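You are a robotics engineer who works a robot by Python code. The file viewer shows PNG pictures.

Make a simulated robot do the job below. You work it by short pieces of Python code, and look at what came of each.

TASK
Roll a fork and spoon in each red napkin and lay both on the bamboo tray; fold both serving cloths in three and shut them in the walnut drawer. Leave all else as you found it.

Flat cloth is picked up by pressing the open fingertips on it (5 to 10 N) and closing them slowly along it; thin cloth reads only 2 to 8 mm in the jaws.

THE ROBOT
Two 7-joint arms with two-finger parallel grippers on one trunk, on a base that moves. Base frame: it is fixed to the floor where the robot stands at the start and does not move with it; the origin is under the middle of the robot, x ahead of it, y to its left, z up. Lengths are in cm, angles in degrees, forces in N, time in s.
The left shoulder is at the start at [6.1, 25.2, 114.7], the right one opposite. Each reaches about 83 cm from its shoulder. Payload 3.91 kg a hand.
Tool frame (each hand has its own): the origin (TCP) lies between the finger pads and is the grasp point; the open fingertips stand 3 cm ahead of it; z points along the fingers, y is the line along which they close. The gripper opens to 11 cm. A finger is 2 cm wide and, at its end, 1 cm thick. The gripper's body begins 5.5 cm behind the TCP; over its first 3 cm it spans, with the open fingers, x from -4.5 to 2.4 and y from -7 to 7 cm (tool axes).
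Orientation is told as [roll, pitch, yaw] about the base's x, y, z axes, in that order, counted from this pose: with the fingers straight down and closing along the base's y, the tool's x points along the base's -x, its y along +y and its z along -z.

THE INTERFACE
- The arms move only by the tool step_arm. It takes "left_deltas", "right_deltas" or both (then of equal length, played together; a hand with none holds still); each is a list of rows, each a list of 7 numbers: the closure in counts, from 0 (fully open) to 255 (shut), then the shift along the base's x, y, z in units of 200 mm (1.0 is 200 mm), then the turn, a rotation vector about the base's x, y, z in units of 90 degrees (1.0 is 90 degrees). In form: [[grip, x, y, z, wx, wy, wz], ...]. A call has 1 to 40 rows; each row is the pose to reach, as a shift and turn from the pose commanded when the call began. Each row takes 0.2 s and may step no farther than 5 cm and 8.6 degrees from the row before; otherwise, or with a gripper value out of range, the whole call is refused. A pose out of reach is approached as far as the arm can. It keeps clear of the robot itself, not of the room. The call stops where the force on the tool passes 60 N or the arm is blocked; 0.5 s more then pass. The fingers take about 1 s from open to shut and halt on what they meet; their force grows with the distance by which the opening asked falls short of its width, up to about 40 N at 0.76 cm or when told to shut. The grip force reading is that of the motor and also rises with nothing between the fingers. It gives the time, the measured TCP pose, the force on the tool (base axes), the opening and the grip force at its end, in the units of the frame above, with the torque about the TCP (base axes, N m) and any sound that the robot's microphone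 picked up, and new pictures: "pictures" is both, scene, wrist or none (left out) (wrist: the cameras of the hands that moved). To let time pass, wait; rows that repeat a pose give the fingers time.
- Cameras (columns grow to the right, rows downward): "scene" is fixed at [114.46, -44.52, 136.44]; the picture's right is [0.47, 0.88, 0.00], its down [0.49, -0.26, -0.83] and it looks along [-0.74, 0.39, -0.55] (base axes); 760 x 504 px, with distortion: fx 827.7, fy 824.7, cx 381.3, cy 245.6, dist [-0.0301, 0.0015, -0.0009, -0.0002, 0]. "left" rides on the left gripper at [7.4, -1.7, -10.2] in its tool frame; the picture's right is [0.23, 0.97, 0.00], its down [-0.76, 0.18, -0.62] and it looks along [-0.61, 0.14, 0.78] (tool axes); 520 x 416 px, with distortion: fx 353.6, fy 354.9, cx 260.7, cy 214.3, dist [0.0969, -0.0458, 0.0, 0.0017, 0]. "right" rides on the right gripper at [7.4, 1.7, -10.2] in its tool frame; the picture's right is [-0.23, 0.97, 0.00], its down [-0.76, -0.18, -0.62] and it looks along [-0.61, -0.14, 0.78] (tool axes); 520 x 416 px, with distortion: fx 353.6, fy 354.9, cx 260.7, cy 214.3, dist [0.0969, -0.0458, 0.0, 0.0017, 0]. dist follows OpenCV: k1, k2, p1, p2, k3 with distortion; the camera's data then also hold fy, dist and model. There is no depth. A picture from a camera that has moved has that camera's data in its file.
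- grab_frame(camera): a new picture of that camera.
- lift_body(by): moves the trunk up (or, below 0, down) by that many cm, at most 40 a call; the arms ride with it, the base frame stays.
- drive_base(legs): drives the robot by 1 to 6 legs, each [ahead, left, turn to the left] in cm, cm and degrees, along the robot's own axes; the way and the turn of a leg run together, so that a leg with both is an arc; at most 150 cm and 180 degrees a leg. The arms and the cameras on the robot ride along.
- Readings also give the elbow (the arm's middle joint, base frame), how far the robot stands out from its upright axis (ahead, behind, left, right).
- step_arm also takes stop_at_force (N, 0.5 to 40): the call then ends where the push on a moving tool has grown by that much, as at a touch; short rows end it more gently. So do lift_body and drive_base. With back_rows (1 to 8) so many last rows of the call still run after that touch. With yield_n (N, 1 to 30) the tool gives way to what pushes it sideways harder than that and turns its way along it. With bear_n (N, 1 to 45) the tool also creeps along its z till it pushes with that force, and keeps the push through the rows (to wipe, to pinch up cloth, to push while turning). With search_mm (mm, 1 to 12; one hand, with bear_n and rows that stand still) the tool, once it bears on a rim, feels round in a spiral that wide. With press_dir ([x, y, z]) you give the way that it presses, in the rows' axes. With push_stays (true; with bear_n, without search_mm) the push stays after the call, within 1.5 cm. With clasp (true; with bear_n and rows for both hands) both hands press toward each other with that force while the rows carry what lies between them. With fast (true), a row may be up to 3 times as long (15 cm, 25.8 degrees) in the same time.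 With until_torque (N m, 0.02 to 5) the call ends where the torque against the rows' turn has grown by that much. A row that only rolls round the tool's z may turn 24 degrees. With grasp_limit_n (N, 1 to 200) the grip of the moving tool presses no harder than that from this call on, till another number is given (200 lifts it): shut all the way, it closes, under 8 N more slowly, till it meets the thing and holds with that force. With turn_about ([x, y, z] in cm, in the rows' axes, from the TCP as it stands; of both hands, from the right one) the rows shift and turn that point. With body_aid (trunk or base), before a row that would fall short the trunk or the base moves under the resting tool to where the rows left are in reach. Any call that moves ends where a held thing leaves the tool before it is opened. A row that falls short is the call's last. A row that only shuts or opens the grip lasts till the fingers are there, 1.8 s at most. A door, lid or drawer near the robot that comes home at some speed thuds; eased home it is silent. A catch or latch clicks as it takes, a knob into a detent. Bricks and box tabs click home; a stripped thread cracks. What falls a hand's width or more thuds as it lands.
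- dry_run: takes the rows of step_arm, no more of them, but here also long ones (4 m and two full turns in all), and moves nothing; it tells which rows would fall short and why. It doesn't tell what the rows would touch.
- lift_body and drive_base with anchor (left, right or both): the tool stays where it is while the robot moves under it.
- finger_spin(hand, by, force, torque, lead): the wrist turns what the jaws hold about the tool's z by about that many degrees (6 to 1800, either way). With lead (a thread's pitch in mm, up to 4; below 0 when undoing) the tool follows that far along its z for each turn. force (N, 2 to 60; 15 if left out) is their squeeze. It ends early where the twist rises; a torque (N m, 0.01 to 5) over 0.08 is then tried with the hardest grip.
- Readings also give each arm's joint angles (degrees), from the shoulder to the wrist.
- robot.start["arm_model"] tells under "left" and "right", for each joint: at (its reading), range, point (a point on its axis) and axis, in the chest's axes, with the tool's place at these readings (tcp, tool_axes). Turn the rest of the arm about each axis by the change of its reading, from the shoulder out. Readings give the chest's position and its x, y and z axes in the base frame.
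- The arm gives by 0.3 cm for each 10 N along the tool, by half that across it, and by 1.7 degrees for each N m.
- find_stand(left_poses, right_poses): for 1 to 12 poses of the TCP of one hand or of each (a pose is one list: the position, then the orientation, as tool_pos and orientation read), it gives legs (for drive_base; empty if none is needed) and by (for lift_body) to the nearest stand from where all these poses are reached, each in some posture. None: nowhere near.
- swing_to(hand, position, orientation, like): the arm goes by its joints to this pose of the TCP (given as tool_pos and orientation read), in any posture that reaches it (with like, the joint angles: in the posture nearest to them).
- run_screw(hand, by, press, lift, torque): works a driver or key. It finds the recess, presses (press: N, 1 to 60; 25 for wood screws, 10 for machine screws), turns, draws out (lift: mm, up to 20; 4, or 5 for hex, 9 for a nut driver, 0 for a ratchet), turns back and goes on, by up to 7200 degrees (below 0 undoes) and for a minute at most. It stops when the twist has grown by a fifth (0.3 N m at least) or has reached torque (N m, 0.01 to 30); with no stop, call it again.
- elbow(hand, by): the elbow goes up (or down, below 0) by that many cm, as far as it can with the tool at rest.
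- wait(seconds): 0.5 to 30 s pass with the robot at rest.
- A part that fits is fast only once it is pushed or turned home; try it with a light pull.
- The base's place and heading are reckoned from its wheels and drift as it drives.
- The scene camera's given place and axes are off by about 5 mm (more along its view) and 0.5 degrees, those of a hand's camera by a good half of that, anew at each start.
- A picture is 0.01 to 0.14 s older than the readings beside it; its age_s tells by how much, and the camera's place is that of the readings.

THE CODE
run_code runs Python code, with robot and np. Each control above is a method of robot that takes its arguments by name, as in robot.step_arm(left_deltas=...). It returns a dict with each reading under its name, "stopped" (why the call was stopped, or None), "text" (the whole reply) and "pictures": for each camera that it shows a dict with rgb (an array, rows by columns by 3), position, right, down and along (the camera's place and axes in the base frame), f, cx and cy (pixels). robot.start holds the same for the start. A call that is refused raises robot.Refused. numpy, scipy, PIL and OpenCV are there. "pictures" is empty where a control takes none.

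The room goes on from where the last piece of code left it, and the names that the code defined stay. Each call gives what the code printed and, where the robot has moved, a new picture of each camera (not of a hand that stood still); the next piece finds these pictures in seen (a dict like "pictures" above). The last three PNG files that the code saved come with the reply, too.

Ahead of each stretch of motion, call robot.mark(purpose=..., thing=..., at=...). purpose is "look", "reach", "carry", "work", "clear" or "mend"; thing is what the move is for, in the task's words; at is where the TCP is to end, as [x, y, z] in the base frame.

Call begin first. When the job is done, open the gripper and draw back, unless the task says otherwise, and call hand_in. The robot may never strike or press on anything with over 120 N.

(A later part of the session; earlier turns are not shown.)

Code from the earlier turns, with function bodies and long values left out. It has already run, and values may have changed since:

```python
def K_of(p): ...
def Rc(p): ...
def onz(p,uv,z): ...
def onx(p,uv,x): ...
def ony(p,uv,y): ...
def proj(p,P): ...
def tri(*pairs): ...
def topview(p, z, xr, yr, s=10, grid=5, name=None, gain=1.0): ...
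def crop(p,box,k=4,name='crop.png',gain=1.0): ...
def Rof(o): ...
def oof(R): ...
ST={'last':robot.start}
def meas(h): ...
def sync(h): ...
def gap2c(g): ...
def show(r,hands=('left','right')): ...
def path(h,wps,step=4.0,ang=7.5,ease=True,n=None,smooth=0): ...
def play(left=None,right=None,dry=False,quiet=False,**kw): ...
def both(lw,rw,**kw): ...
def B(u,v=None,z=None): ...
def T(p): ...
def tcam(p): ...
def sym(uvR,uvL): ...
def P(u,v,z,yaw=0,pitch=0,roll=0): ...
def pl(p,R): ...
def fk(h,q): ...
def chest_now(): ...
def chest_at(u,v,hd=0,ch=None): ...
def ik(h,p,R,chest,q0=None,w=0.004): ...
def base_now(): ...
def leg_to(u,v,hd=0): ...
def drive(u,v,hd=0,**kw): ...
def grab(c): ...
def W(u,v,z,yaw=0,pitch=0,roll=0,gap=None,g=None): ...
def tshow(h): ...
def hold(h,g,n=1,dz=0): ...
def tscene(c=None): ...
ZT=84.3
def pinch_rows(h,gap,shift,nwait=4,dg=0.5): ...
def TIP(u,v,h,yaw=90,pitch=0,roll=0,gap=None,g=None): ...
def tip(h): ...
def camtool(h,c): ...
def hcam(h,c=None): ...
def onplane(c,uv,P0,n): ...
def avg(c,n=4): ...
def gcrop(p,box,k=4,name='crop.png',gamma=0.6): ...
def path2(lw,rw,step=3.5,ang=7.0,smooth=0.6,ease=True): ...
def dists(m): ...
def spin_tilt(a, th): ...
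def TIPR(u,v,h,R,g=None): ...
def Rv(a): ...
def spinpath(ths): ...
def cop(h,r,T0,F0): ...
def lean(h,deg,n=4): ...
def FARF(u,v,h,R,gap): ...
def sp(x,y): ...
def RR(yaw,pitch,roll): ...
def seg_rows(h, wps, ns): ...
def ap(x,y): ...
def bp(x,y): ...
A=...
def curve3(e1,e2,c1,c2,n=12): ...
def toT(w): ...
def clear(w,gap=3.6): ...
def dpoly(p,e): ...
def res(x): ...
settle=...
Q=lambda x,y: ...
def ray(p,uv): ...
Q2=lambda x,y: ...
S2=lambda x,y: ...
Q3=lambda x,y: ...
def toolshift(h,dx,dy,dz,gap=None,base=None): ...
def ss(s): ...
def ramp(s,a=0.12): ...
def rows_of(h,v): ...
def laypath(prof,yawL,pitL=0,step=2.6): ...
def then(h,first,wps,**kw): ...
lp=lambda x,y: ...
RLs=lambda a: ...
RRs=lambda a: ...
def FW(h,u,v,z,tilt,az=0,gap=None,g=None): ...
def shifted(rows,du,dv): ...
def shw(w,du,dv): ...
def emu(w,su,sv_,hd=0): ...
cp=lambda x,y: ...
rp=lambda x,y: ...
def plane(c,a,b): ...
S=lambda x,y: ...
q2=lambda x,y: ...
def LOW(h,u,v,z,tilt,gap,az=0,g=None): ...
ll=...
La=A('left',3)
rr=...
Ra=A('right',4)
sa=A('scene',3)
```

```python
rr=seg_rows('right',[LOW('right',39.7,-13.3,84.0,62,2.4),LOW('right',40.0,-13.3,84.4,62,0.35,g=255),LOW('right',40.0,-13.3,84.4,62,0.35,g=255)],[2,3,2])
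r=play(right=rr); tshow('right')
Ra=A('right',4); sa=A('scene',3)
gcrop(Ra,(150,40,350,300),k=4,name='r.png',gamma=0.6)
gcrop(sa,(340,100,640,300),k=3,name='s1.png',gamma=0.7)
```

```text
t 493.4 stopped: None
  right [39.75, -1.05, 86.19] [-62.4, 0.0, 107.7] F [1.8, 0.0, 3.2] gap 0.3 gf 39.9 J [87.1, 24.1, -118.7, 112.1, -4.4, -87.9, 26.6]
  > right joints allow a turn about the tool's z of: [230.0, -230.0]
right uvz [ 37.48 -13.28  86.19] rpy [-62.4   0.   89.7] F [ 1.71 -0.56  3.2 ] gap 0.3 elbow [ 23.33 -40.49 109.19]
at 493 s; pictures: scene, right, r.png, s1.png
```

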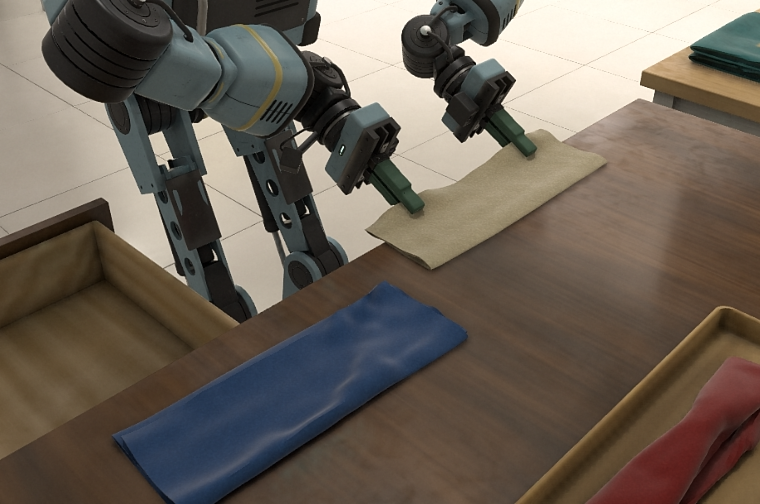

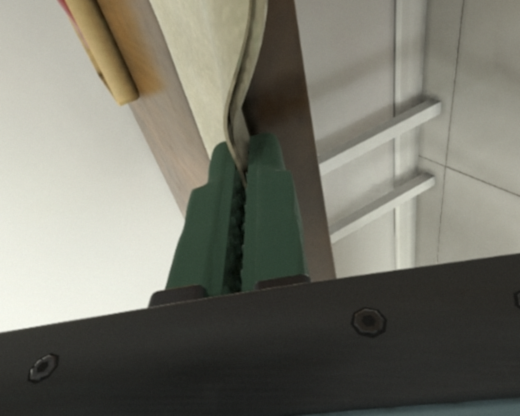

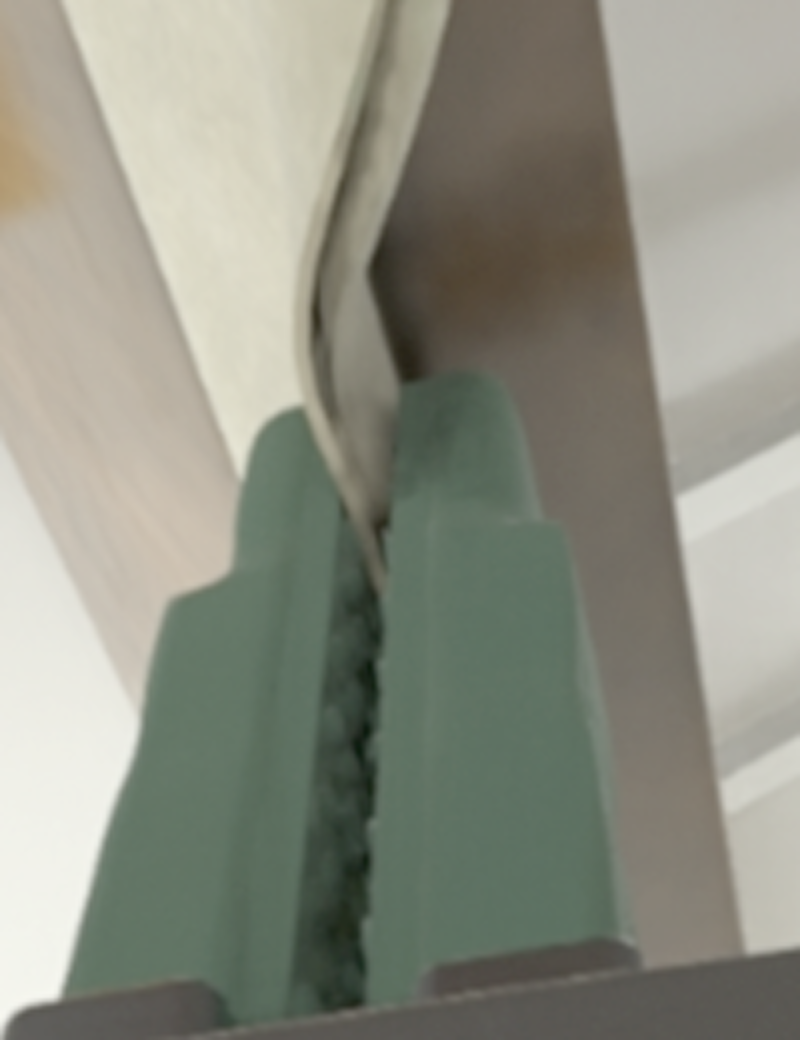

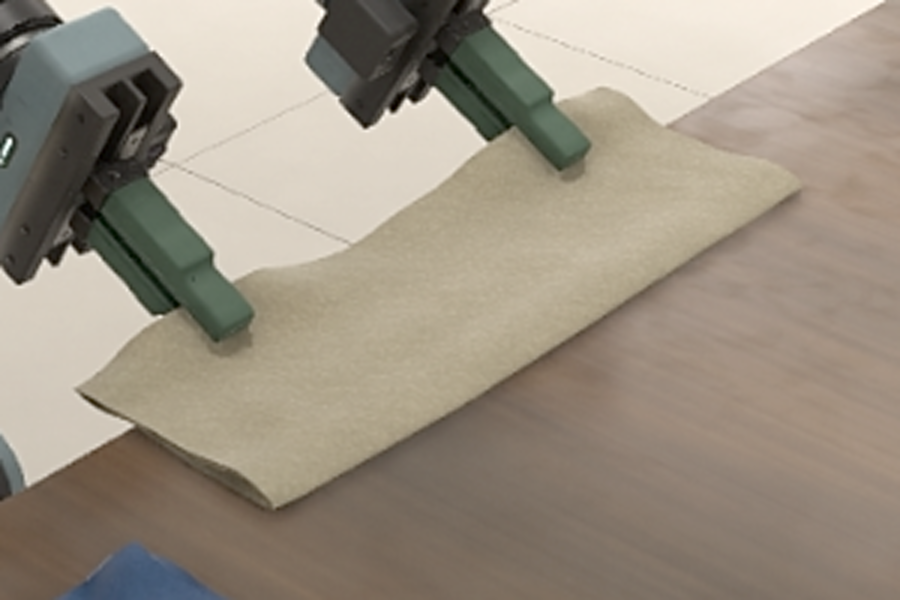

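```python
sync('left'); sync('right')
print(tip('left'),tip('right'))
prof=[(41.3,88.5,52),(42.5,93.5,32),(42.0,97.5,16),(39,99,12)]
m=path2([FW('left',u+0.3,8.35,z,t,g=255) for u,z,t in prof],[FW('right',u-0.2,-13.4,z,t,g=255) for u,z,t in prof],step=2.2,ang=6,smooth=0.5)
print(dists(m)); d=play(**m,dry=True)
if 'every row' in d['text']:
    robot.mark(purpose='carry',thing='cream serving cloth',at=list(map(float,m['right'][-1][0])))
    r=play(**m); tshow('left'); tshow('right'); settle((0,300,340,660))
    sa=A('scene',3); gcrop(sa,(320,0,660,280),k=3,name='s1.png',gamma=0.7)
```

```text
[40.81  8.27  0.53] [ 40.14 -13.3    0.5 ]
[21.6 21.7 21.8 21.8 21.8 21.8 21.8 21.8 21.8 21.8 21.8 21.8]
12 rows: every row is in reach
t 496.2 stopped: None
  left [34.21, 19.93, 101.97] [11.7, 0.1, -72.2] F [0.1, 0.2, -0.1] gap 0.29 gf 40.1 J [118.5, 32.0, -105.3, 107.3, 84.9, -75.2, -14.6]
  right [40.43, -0.99, 101.75] [-11.4, -0.2, 108.4] F [0.1, 0.6, -0.1] gap 0.29 gf 40.0 J [110.2, 29.1, -95.2, 106.5, 80.1, -82.9, -11.7]
  > left joints allow a turn about the tool's z of: [150.0, -190.0]
  > right joints allow a turn about the tool's z of: [190.0, -160.0]
left uvz [ 38.69   8.38 101.97] rpy [ 11.7   0.1 -90.2] F [ 0.16  0.16 -0.1 ] gap 0.29 elbow [ 23.16  36.31 126.4 ]
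right uvz [ 38.15 -13.44 101.75] rpy [-11.4  -0.2  90.4] F [ 0.28  0.54 -0.1 ] gap 0.29 elbow [ 24.76 -42.86 122.69]
1.2 0.88
at 497 s; pictures: scene, right, left, s1.png
```

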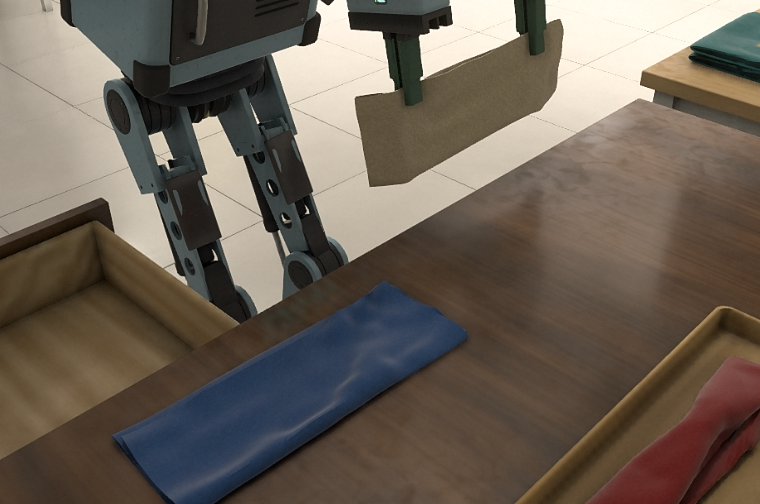

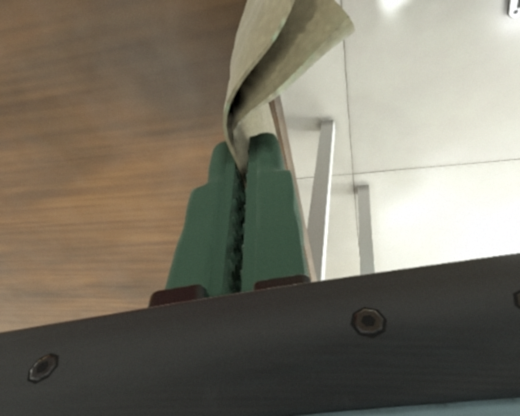

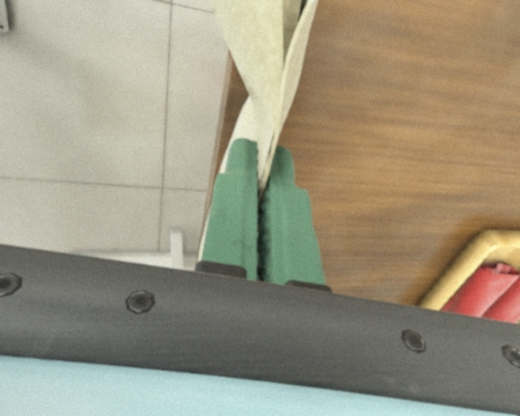

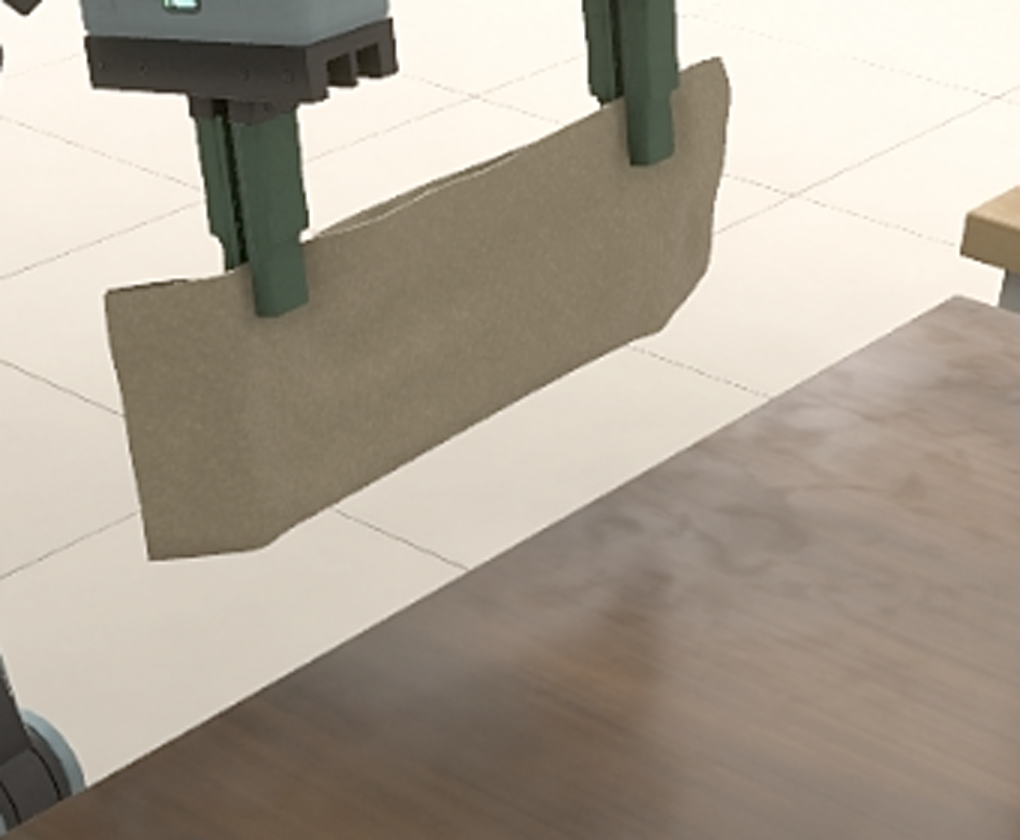

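```python
robot.mark(purpose='carry',thing='cream serving cloth',at=list(map(float,B(30.6,-52,101.8))))
r=drive(-15,-33,-12); tshow('left'); tshow('right'); settle((0,400,0,500))
sa=A('scene',3); ts=tscene(sa); Ra=A('right',3); La=A('left',3)
for h in('left','right'):
    p,R=toT(meas(h)); print(h,proj(ts,[p+R@np.array([0,0,3])]))
gcrop(sa,(0,0,460,400),k=2,name='s1.png',gamma=0.7)
```

```text
t 500.1 stopped: None
  left [42.57, -18.19, 101.95] [11.7, 0.1, -83.9] F [-0.4, 0.0, 0.0] gap 0.29 gf 39.6 J [118.5, 32.0, -105.3, 107.2, 84.9, -75.2, -14.5]
  right [44.4, -39.93, 101.75] [-11.4, -0.2, 96.7] F [0.0, 0.2, 0.1] gap 0.29 gf 39.9 J [110.2, 29.1, -95.2, 106.4, 80.1, -82.9, -11.8]
base (table axes) [-14.99 -32.83   0.  ] -11.4 stands out [53.0, 28.0, 47.0, 45.0]
left uvz [ 34.87 -30.45 101.95] rpy [  11.7    0.1 -101.9] F [-0.38  0.12  0.  ] gap 0.29 elbow [ 25.36   0.07 126.39]
right uvz [ 29.89 -51.7  101.75] rpy [-11.4  -0.2  78.7] F [0.06 0.19 0.1 ] gap 0.29 elbow [ 10.92 -77.78 122.7 ]
1.09 0.9 left [[273.8  139.62]]
right [[ 57.07 199.88]]
at 501 s; pictures: scene, right, left, s1.png
```

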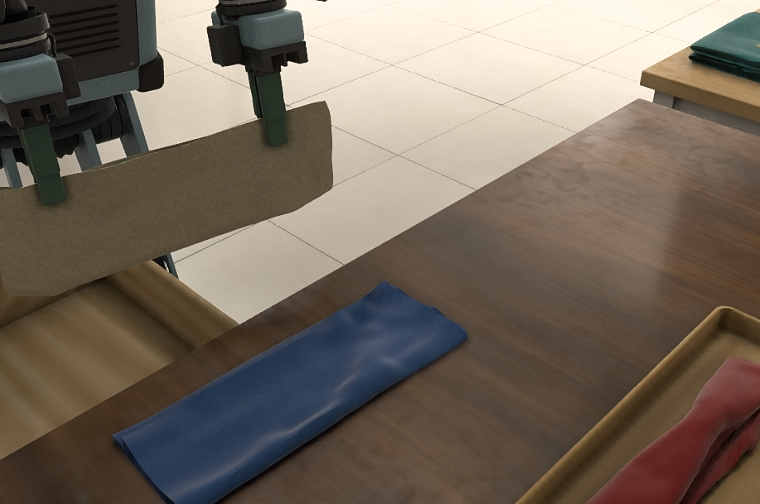

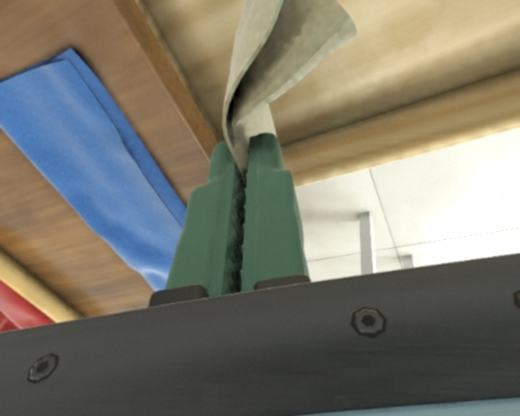

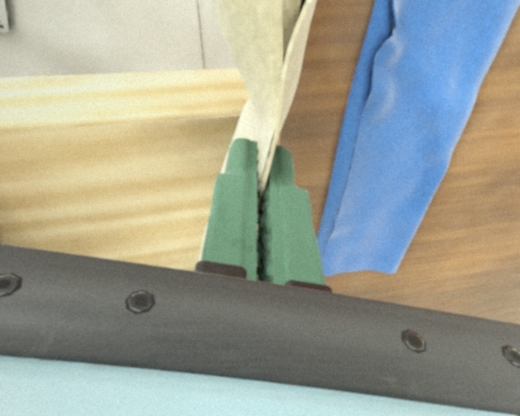

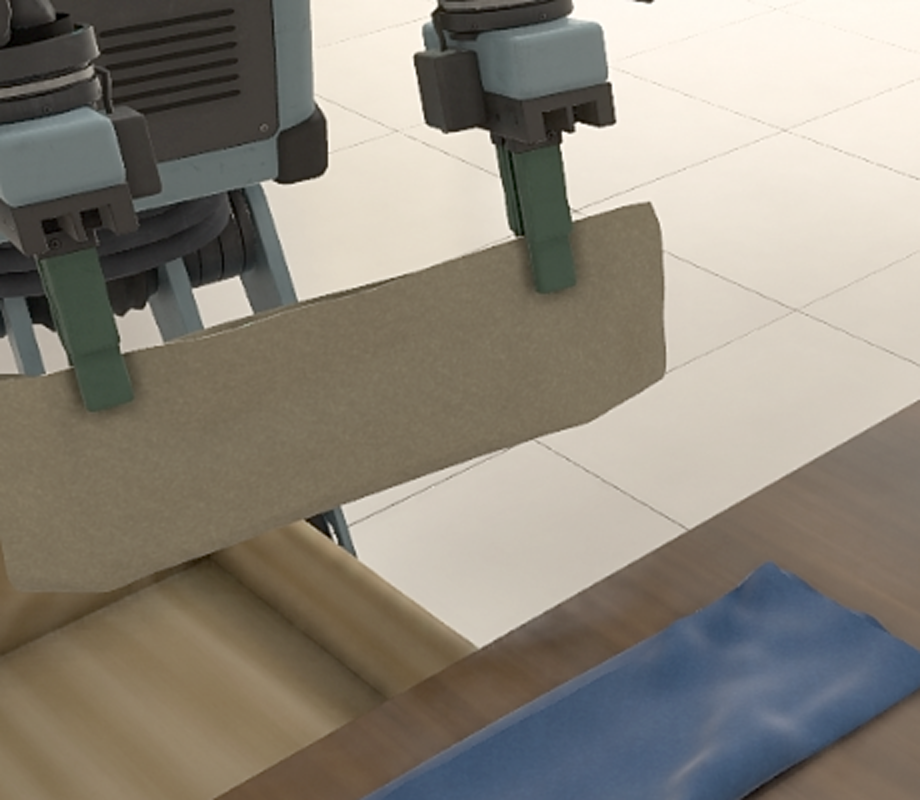

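```python
hr=hcam('right',Ra); hl=hcam('left',La)
gcrop(Ra,(260,30,520,210),k=4,name='r.png',gamma=0.9)
S=lambda x,y:(x/4-.375,190+y/4-.375)
nS,kS=plane(ts,S(466,398),S(778,636)); nR,kR=plane(hr,(290,134),(519,68))
print('floor-wall line',np.linalg.solve(np.array([nS,nR,[1,0,0]]),[kS,kR,25]))
nS,kS=plane(ts,S(435,157),S(962,535)); nR,kR=plane(hr,(300,184),(519,127)); nL,kL=plane(hl,(0,76),(235,68))
print('wall top outer',np.linalg.solve(np.array([nS,nR,[1,0,0]]),[kS,kR,25]),np.linalg.solve(np.array([nS,nL,[1,0,0]]),[kS,kL,25]),np.linalg.solve(np.array([nR,nL,[1,0,0]]),[kR,kL,25]))
print('table edge by right cam',onz(hr,(112,0),ZT),onz(hr,(205,160),ZT),'blue corner',onz(hr,(72,47),ZT+0.3),onz(ts,(113,435),ZT+0.3))
for h in('left','right'):
    print(h, np.round(tip(h)+[0,0,ZT],1))
print('strip bottom',onx(ts,(150,260),32.5),onx(ts,(280,214),34.8),onx(ts,(60,294),30.5))
```

```text
floor-wall line [ 25.   -42.44  77.17]
wall top outer [ 25.   -41.06  84.34] [ 25.   -35.12  75.76] [ 25.   -35.28  75.3 ]
table edge by right cam [ 41.36 -59.77  84.3 ] [ 41.62 -46.12  84.3 ] blue corner [ 46.58 -58.52  84.6 ] [ 45.78 -58.1   84.6 ]
left [ 35.5 -30.6  99. ]
right [ 30.5 -51.8  98.8]
strip bottom [ 32.5  -44.96  89.77] [ 34.8  -30.03  89.59] [ 30.5  -53.77  89.21]
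at 501 s; pictures: r.png
```

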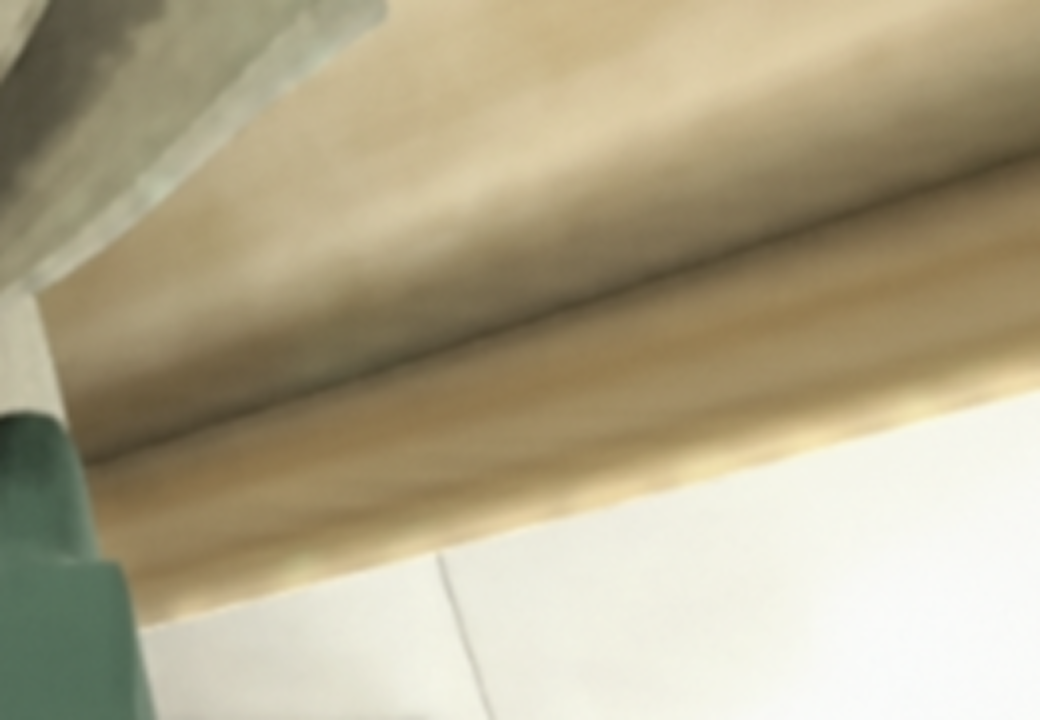

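```python
VL,VR=-47.5,-69.3
m=path2([FW('left',36.5,-42,96,11,-5,g=255),FW('left',38,VL,90,10,0,g=255),FW('left',38.8,VL,81.5,10,0,g=255)],
        [FW('right',34.6,-63.7,96,11,-5,g=255),FW('right',38,VR,90,10,0,g=255),FW('right',38.8,VR,81.3,10,0,g=255)],step=2.6,smooth=0.7)
print(dists(m)); print(np.round([T(w[0]+3*w[1][:,2]) for w in m['left']],1))
lay=[(36.3,78.3,14),(32.6,75.3,19),(29.4,71.9,22)]
full={h:m[h]+[FW(h,u,v,z,t,g=255) for u,z,t in lay] for h,v in(('left',VL),('right',VR))}
d=play(**full,dry=True)
ch=chest_now()
for h in full:
    q=np.array(ST['last'][h+'_joint angles']); out=[]
    for w in full[h][::2]+[full[h][-1]]:
        q,e,el=ik(h,w[0],w[1],ch,q0=q); out.append(el.tolist())
    print(h,out,q)
```

```text
[21.8 21.8 21.7 21.7 21.8 21.8 21.8 21.8 21.8 21.8 21.8 21.8 21.8 21.8]
[[ 35.6 -31.7  98.7]
 [ 35.8 -33.8  98.2]
 [ 36.  -36.   97.6]
 [ 36.1 -38.1  97. ]
 [ 36.3 -40.3  96.5]
 [ 36.6 -42.2  95.6]
 [ 37.  -43.8  94. ]
 [ 37.4 -45.3  92.4]
 [ 37.8 -46.7  90.7]
 [ 38.1 -47.5  88.7]
 [ 38.3 -47.5  86.4]
 [ 38.6 -47.5  84. ]
 [ 38.7 -47.5  82.3]
 [ 38.8 -47.5  81.5]]
17 rows: every row is in reach
left [[26.0, -1.0, 126.0], [27.0, -6.0, 126.0], [27.0, -10.0, 125.0], [27.0, -14.0, 123.0], [26.0, -18.0, 120.0], [25.0, -20.0, 117.0], [24.0, -21.0, 115.0], [24.0, -21.0, 113.0], [22.0, -22.0, 109.0], [22.0, -22.0, 109.0]] [  88.   -7. -121.   71.   54.  -63.   21.]
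right [[10.0, -78.0, 123.0], [9.0, -81.0, 122.0], [7.0, -82.0, 121.0], [7.0, -83.0, 120.0], [7.0, -82.0, 119.0], [7.0, -81.0, 116.0], [8.0, -80.0, 114.0], [6.0, -82.0, 113.0], [0.0, -85.0, 109.0], [0.0, -85.0, 109.0]] [  78.   47. -100.   92.   45.  -45.  -35.]
at 501 s; pictures: scene
```

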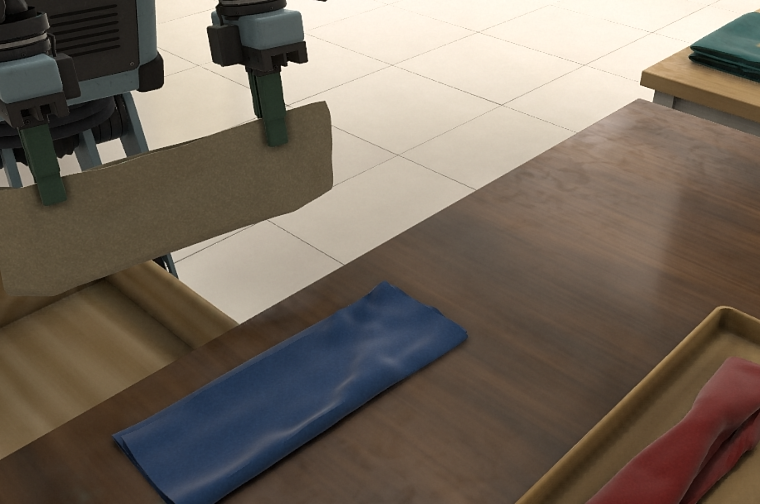

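```python
robot.mark(purpose='carry',thing='cream serving cloth (into the walnut drawer)',at=list(map(float,FW('right',29.4,VR,71.9,22)[0])))
r=play(**m); tshow('left'); tshow('right'); print(r['stands out']); settle((200,504,0,300))
Ra=A('right',3); La=A('left',3); sa=A('scene',3)
gcrop(Ra,(0,0,520,330),k=2,name='r.png',gamma=0.8); gcrop(La,(0,0,520,330),k=2,name='l.png',gamma=0.8)
```

```text
t 504.0 stopped: None
  left [51.12, -33.38, 84.45] [10.0, 0.0, -72.0] F [-0.2, 0.1, 0.0] gap 0.29 gf 40.1 J [96.7, -5.0, -109.6, 55.6, 81.1, -66.1, -12.5]
  right [57.82, -54.07, 84.27] [-10.2, -0.1, 108.1] F [0.0, 0.0, 0.0] gap 0.29 gf 39.6 J [92.7, 34.4, -98.4, 71.3, 78.2, -61.4, -60.5]
  > left joints allow a turn about the tool's z of: [160.0, -190.0]
  > right joints allow a turn about the tool's z of: [240.0, -110.0]
left uvz [ 38.3  -47.54  84.45] rpy [ 10.   0. -90.] F [-0.16  0.16  0.  ] gap 0.29 elbow [ 24.02 -20.93 114.31]
right uvz [ 38.28 -69.29  84.27] rpy [-10.2  -0.1  90.1] F [0. 0. 0.] gap 0.29 elbow [  7.96 -79.96 113.58]
[64.0, 28.0, 31.0, 49.0]
1.05 0.9
at 505 s; pictures: scene, right, left, r.png, l.png
```

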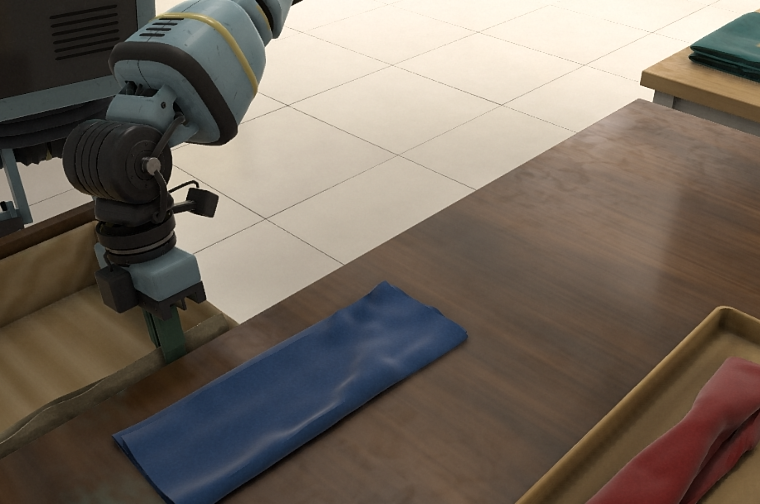

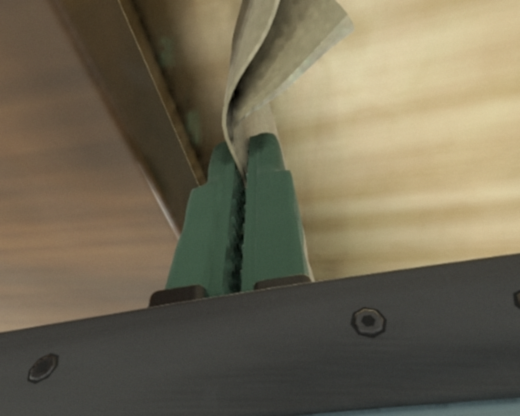

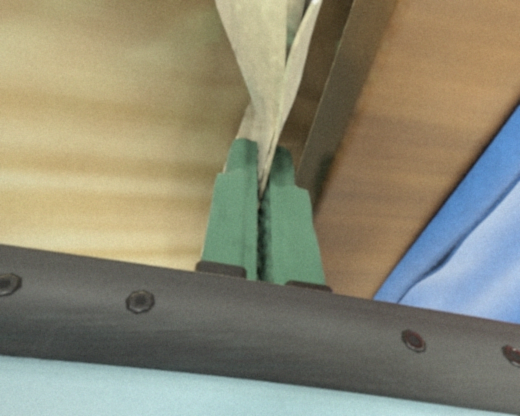

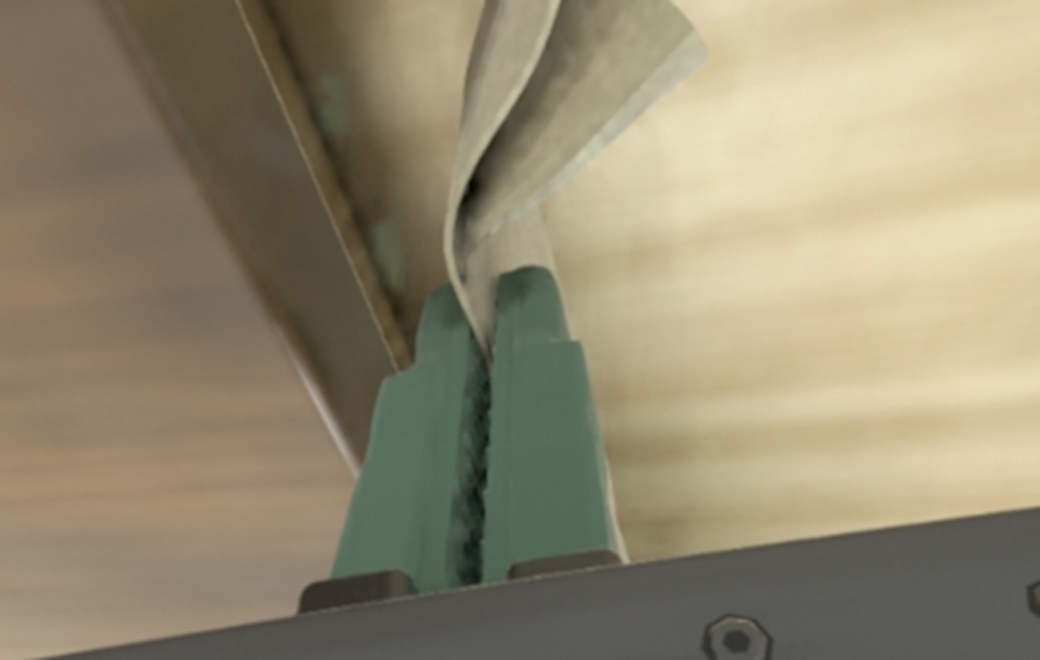

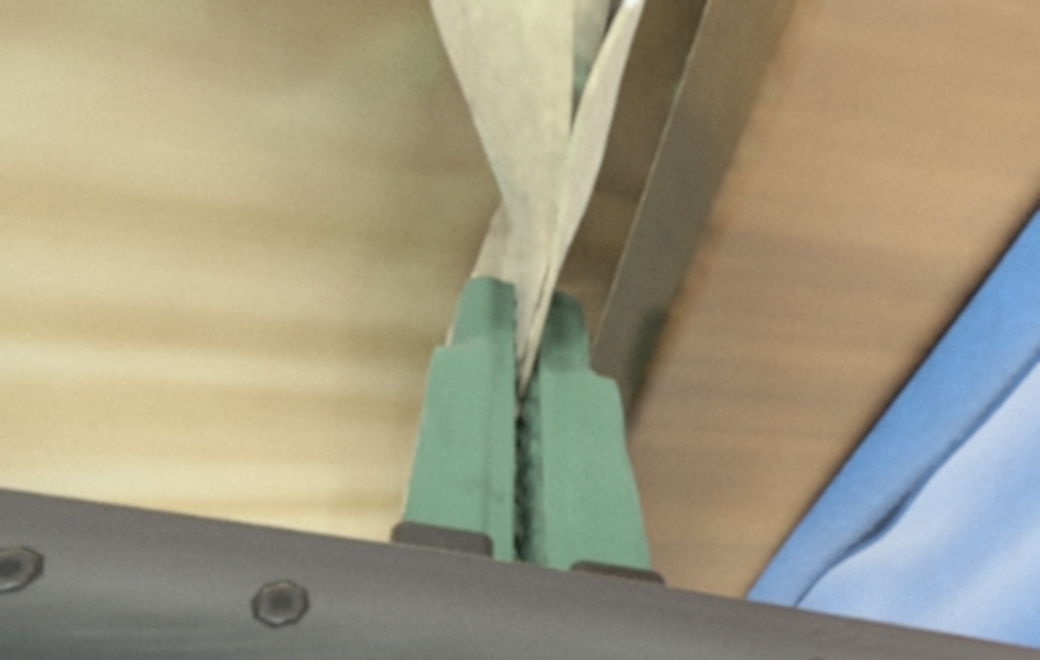

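```python
lay=[(38.7,79.9,11),(36.2,78.2,14),(32.6,75.2,19),(29.2,71.8,22)]
m=path2([FW('left',u,VL,z,t,g=255) for u,z,t in lay],[FW('right',u,VR,z-0.2,t,g=255) for u,z,t in lay],step=1.7,smooth=0.4)
d=play(**m,dry=True)
if 'every row' in d['text']:
    r=play(**m); tshow('left'); tshow('right')
    Ra=A('right',3); La=A('left',3); sa=A('scene',3)
    gcrop(Ra,(0,0,520,330),k=2,name='r.png',gamma=1.0); gcrop(La,(0,0,520,330),k=2,name='l.png',gamma=1.0)
    gcrop(sa,(0,190,280,470),k=3,name='s1.png',gamma=0.6)
```

```text
11 rows: every row is in reach
t 507.4 stopped: None
  left [41.42, -36.58, 74.65] [21.9, -0.2, -72.0] F [0.5, 0.5, 2.9] gap 0.3 gf 39.8 J [88.8, -8.1, -122.7, 71.0, 55.6, -62.2, 21.5]
  right [48.14, -57.18, 74.42] [-21.8, 0.0, 107.9] F [0.3, -0.1, 0.1] gap 0.29 gf 40.6 J [79.3, 46.9, -103.4, 92.0, 45.2, -43.9, -33.5]
  > left joints allow a turn about the tool's z of: [130.0, -200.0]
  > right joints allow a turn about the tool's z of: [290.0, -170.0]
left uvz [ 28.09 -47.59  74.65] rpy [ 21.9  -0.2 -90. ] F [0.63 0.32 2.9 ] gap 0.3 elbow [ 21.96 -22.06 109.61]
right uvz [ 28.11 -69.26  74.42] rpy [-21.8   0.   89.9] F [ 0.25 -0.19  0.1 ] gap 0.29 elbow [  0.49 -84.58 109.2 ]
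at 507 s; pictures: scene, right, left, r.png, l.png, s1.png
```

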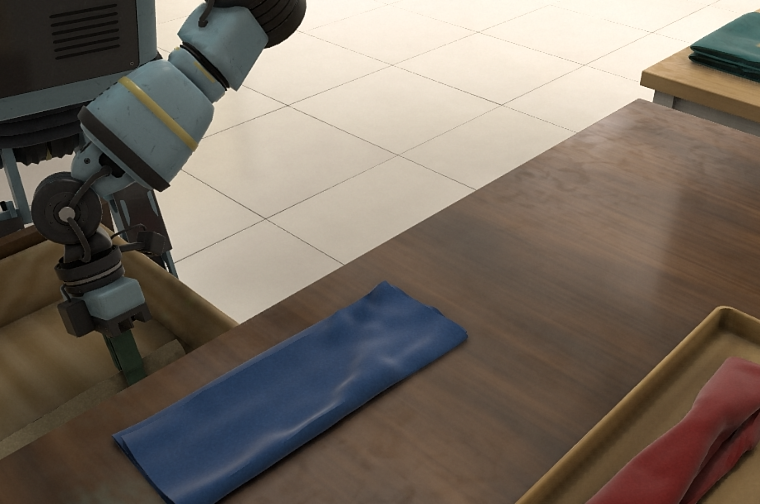

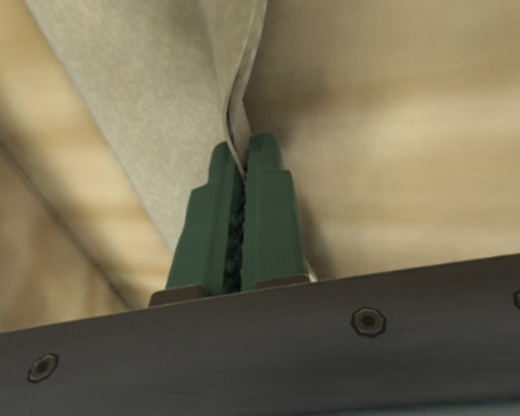

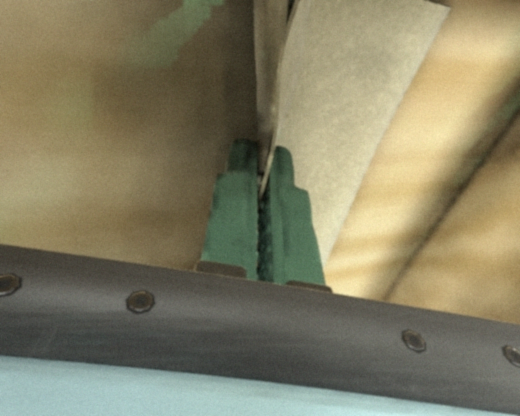

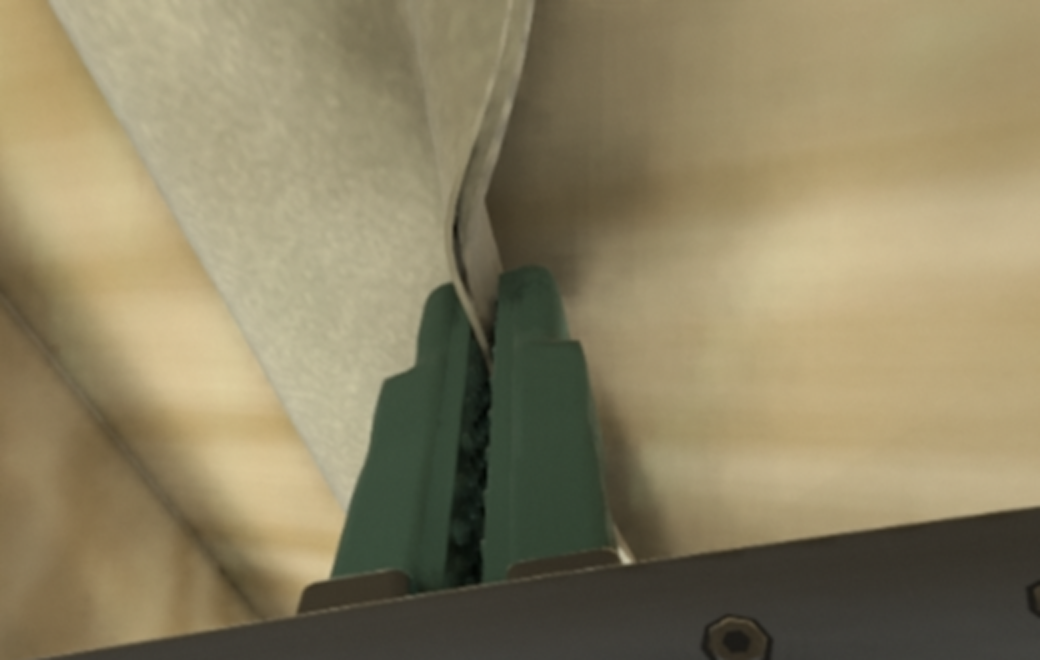

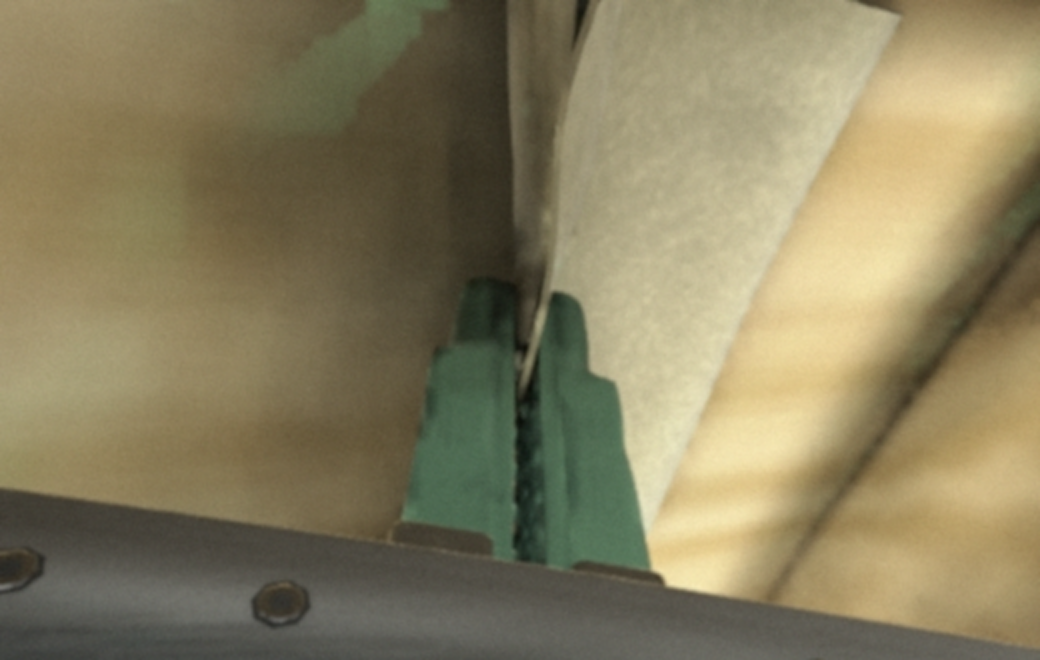

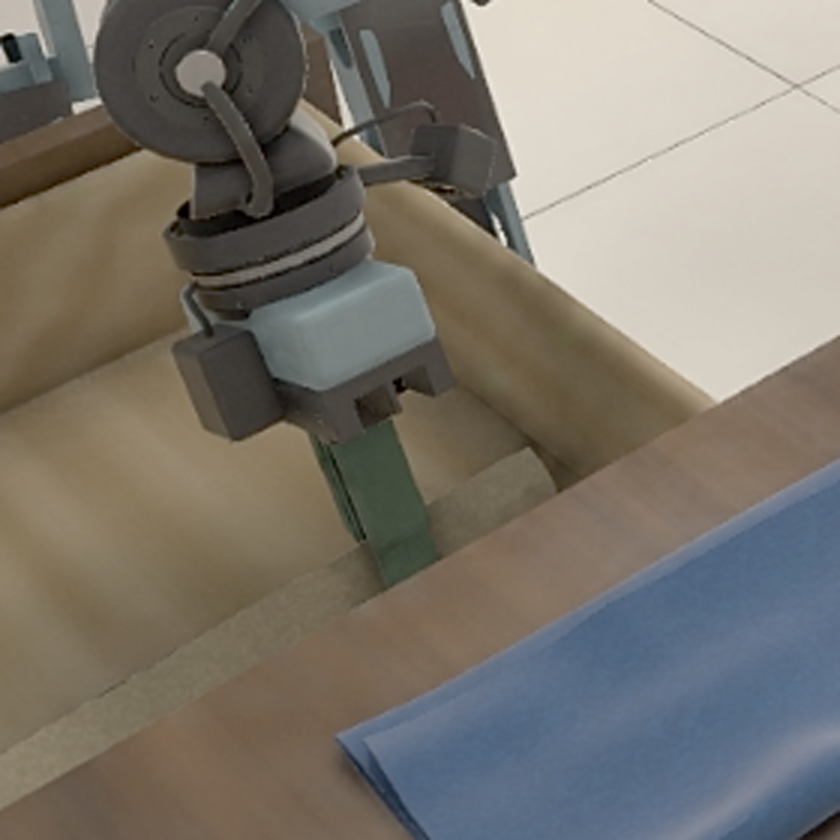

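```python
r=ST['last']; F=np.array(r['left_force']); Tq=np.array(r['left_ft_torque']); print(T(F),T(Tq),T(np.array(r['right_ft_torque'])))
hl=hcam('left',La); hr=hcam('right',Ra)
for z in (70,70.7,71.3):
    print(z,'back wall foot L',onz(hl,cp(1035,222),z).round(1),onz(hl,cp(772,598),z).round(1),'R',onz(hr,cp(2,298),z).round(1),onz(hr,cp(258,612),z).round(1),'| far fold L',onz(hl,cp(900,15),z+.3).round(1),onz(hl,cp(648,535),z+.3).round(1),'R',onz(hr,cp(52,5),z+.3).round(1),onz(hr,cp(345,505),z+.3).round(1))
```

```text
[0.63 0.32 2.9 ] [-0.03 -0.07 -0.05] [0.02 0.03 0.01]
70 back wall foot L [ 46.7 -45.6  70. ] [ 47.4 -64.6  70. ] R [ 48.7 -69.2  70. ] [ 47.8 -52.   70. ] | far fold L [ 37.  -41.3  70.3] [ 37.5 -58.   70.3] R [ 38.6 -76.4  70.3] [ 38.1 -61.2  70.3]
70.7 back wall foot L [ 45.5 -45.4  70.7] [ 46.1 -63.3  70.7] R [ 47.3 -69.6  70.7] [ 46.4 -53.4  70.7] | far fold L [ 36.2 -41.3  71. ] [ 36.7 -57.   71. ] R [ 37.7 -76.5  71. ] [ 37.2 -62.   71. ]
71.3 back wall foot L [ 44.4 -45.1  71.3] [ 45.  -62.3  71.3] R [ 46.1 -70.   71.3] [ 45.2 -54.5  71.3] | far fold L [ 35.6 -41.2  71.6] [ 36.  -56.2  71.6] R [ 36.9 -76.5  71.6] [ 36.5 -62.8  71.6]
at 507 s; pictures: none, as the robot has not moved
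```

```python
ll=seg_rows('left',[FW('left',28.9,VL,72.6,22,gap=2.5),FW('left',28.2,VL,73.3,20,gap=5)],[2,2])
rr=seg_rows('right',[FW('right',28.9,VR,72.4,22,gap=2.5),FW('right',28.2,VR,73.1,20,gap=5)],[2,2])
robot.mark(purpose='clear',thing='cream serving cloth',at=list(map(float,rr[-1][0])))
r=play(left=ll,right=rr); tshow('left'); tshow('right')
Ra=A('right',3); La=A('left',3); sa=A('scene',3)
gcrop(Ra,(0,0,520,330),k=2,name='r.png',gamma=1.0); gcrop(La,(0,0,520,330),k=2,name='l.png',gamma=1.0)
gcrop(sa,(0,190,280,470),k=3,name='s1.png',gamma=0.6)
```

```text
t 508.8 stopped: None
  left [40.55, -36.74, 76.1] [20.0, -0.3, -72.1] F [-0.3, -0.1, 0.1] gap 5.02 gf 0.1 J [90.4, -6.6, -121.1, 75.0, 57.2, -63.7, 21.5]
  right [47.23, -57.48, 75.97] [-20.0, 0.0, 107.8] F [0.3, 0.2, 0.0] gap 5.02 gf 0.1 J [81.0, 48.8, -103.4, 95.7, 47.7, -46.9, -34.4]
  > left joints allow a turn about the tool's z of: [160.0, -200.0]
  > right joints allow a turn about the tool's z of: [290.0, -170.0]
left uvz [ 27.21 -47.47  76.1 ] rpy [ 20.   -0.3 -90.1] F [-0.32 -0.    0.1 ] gap 5.02 elbow [ 22.62 -21.34 110.5 ]
right uvz [ 27.16 -69.26  75.97] rpy [-20.    0.   89.8] F [0.35 0.1  0.  ] gap 5.02 elbow [ -0.03 -85.24 110.2 ]
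at 509 s; pictures: scene, right, left, r.png, l.png, s1.png
```

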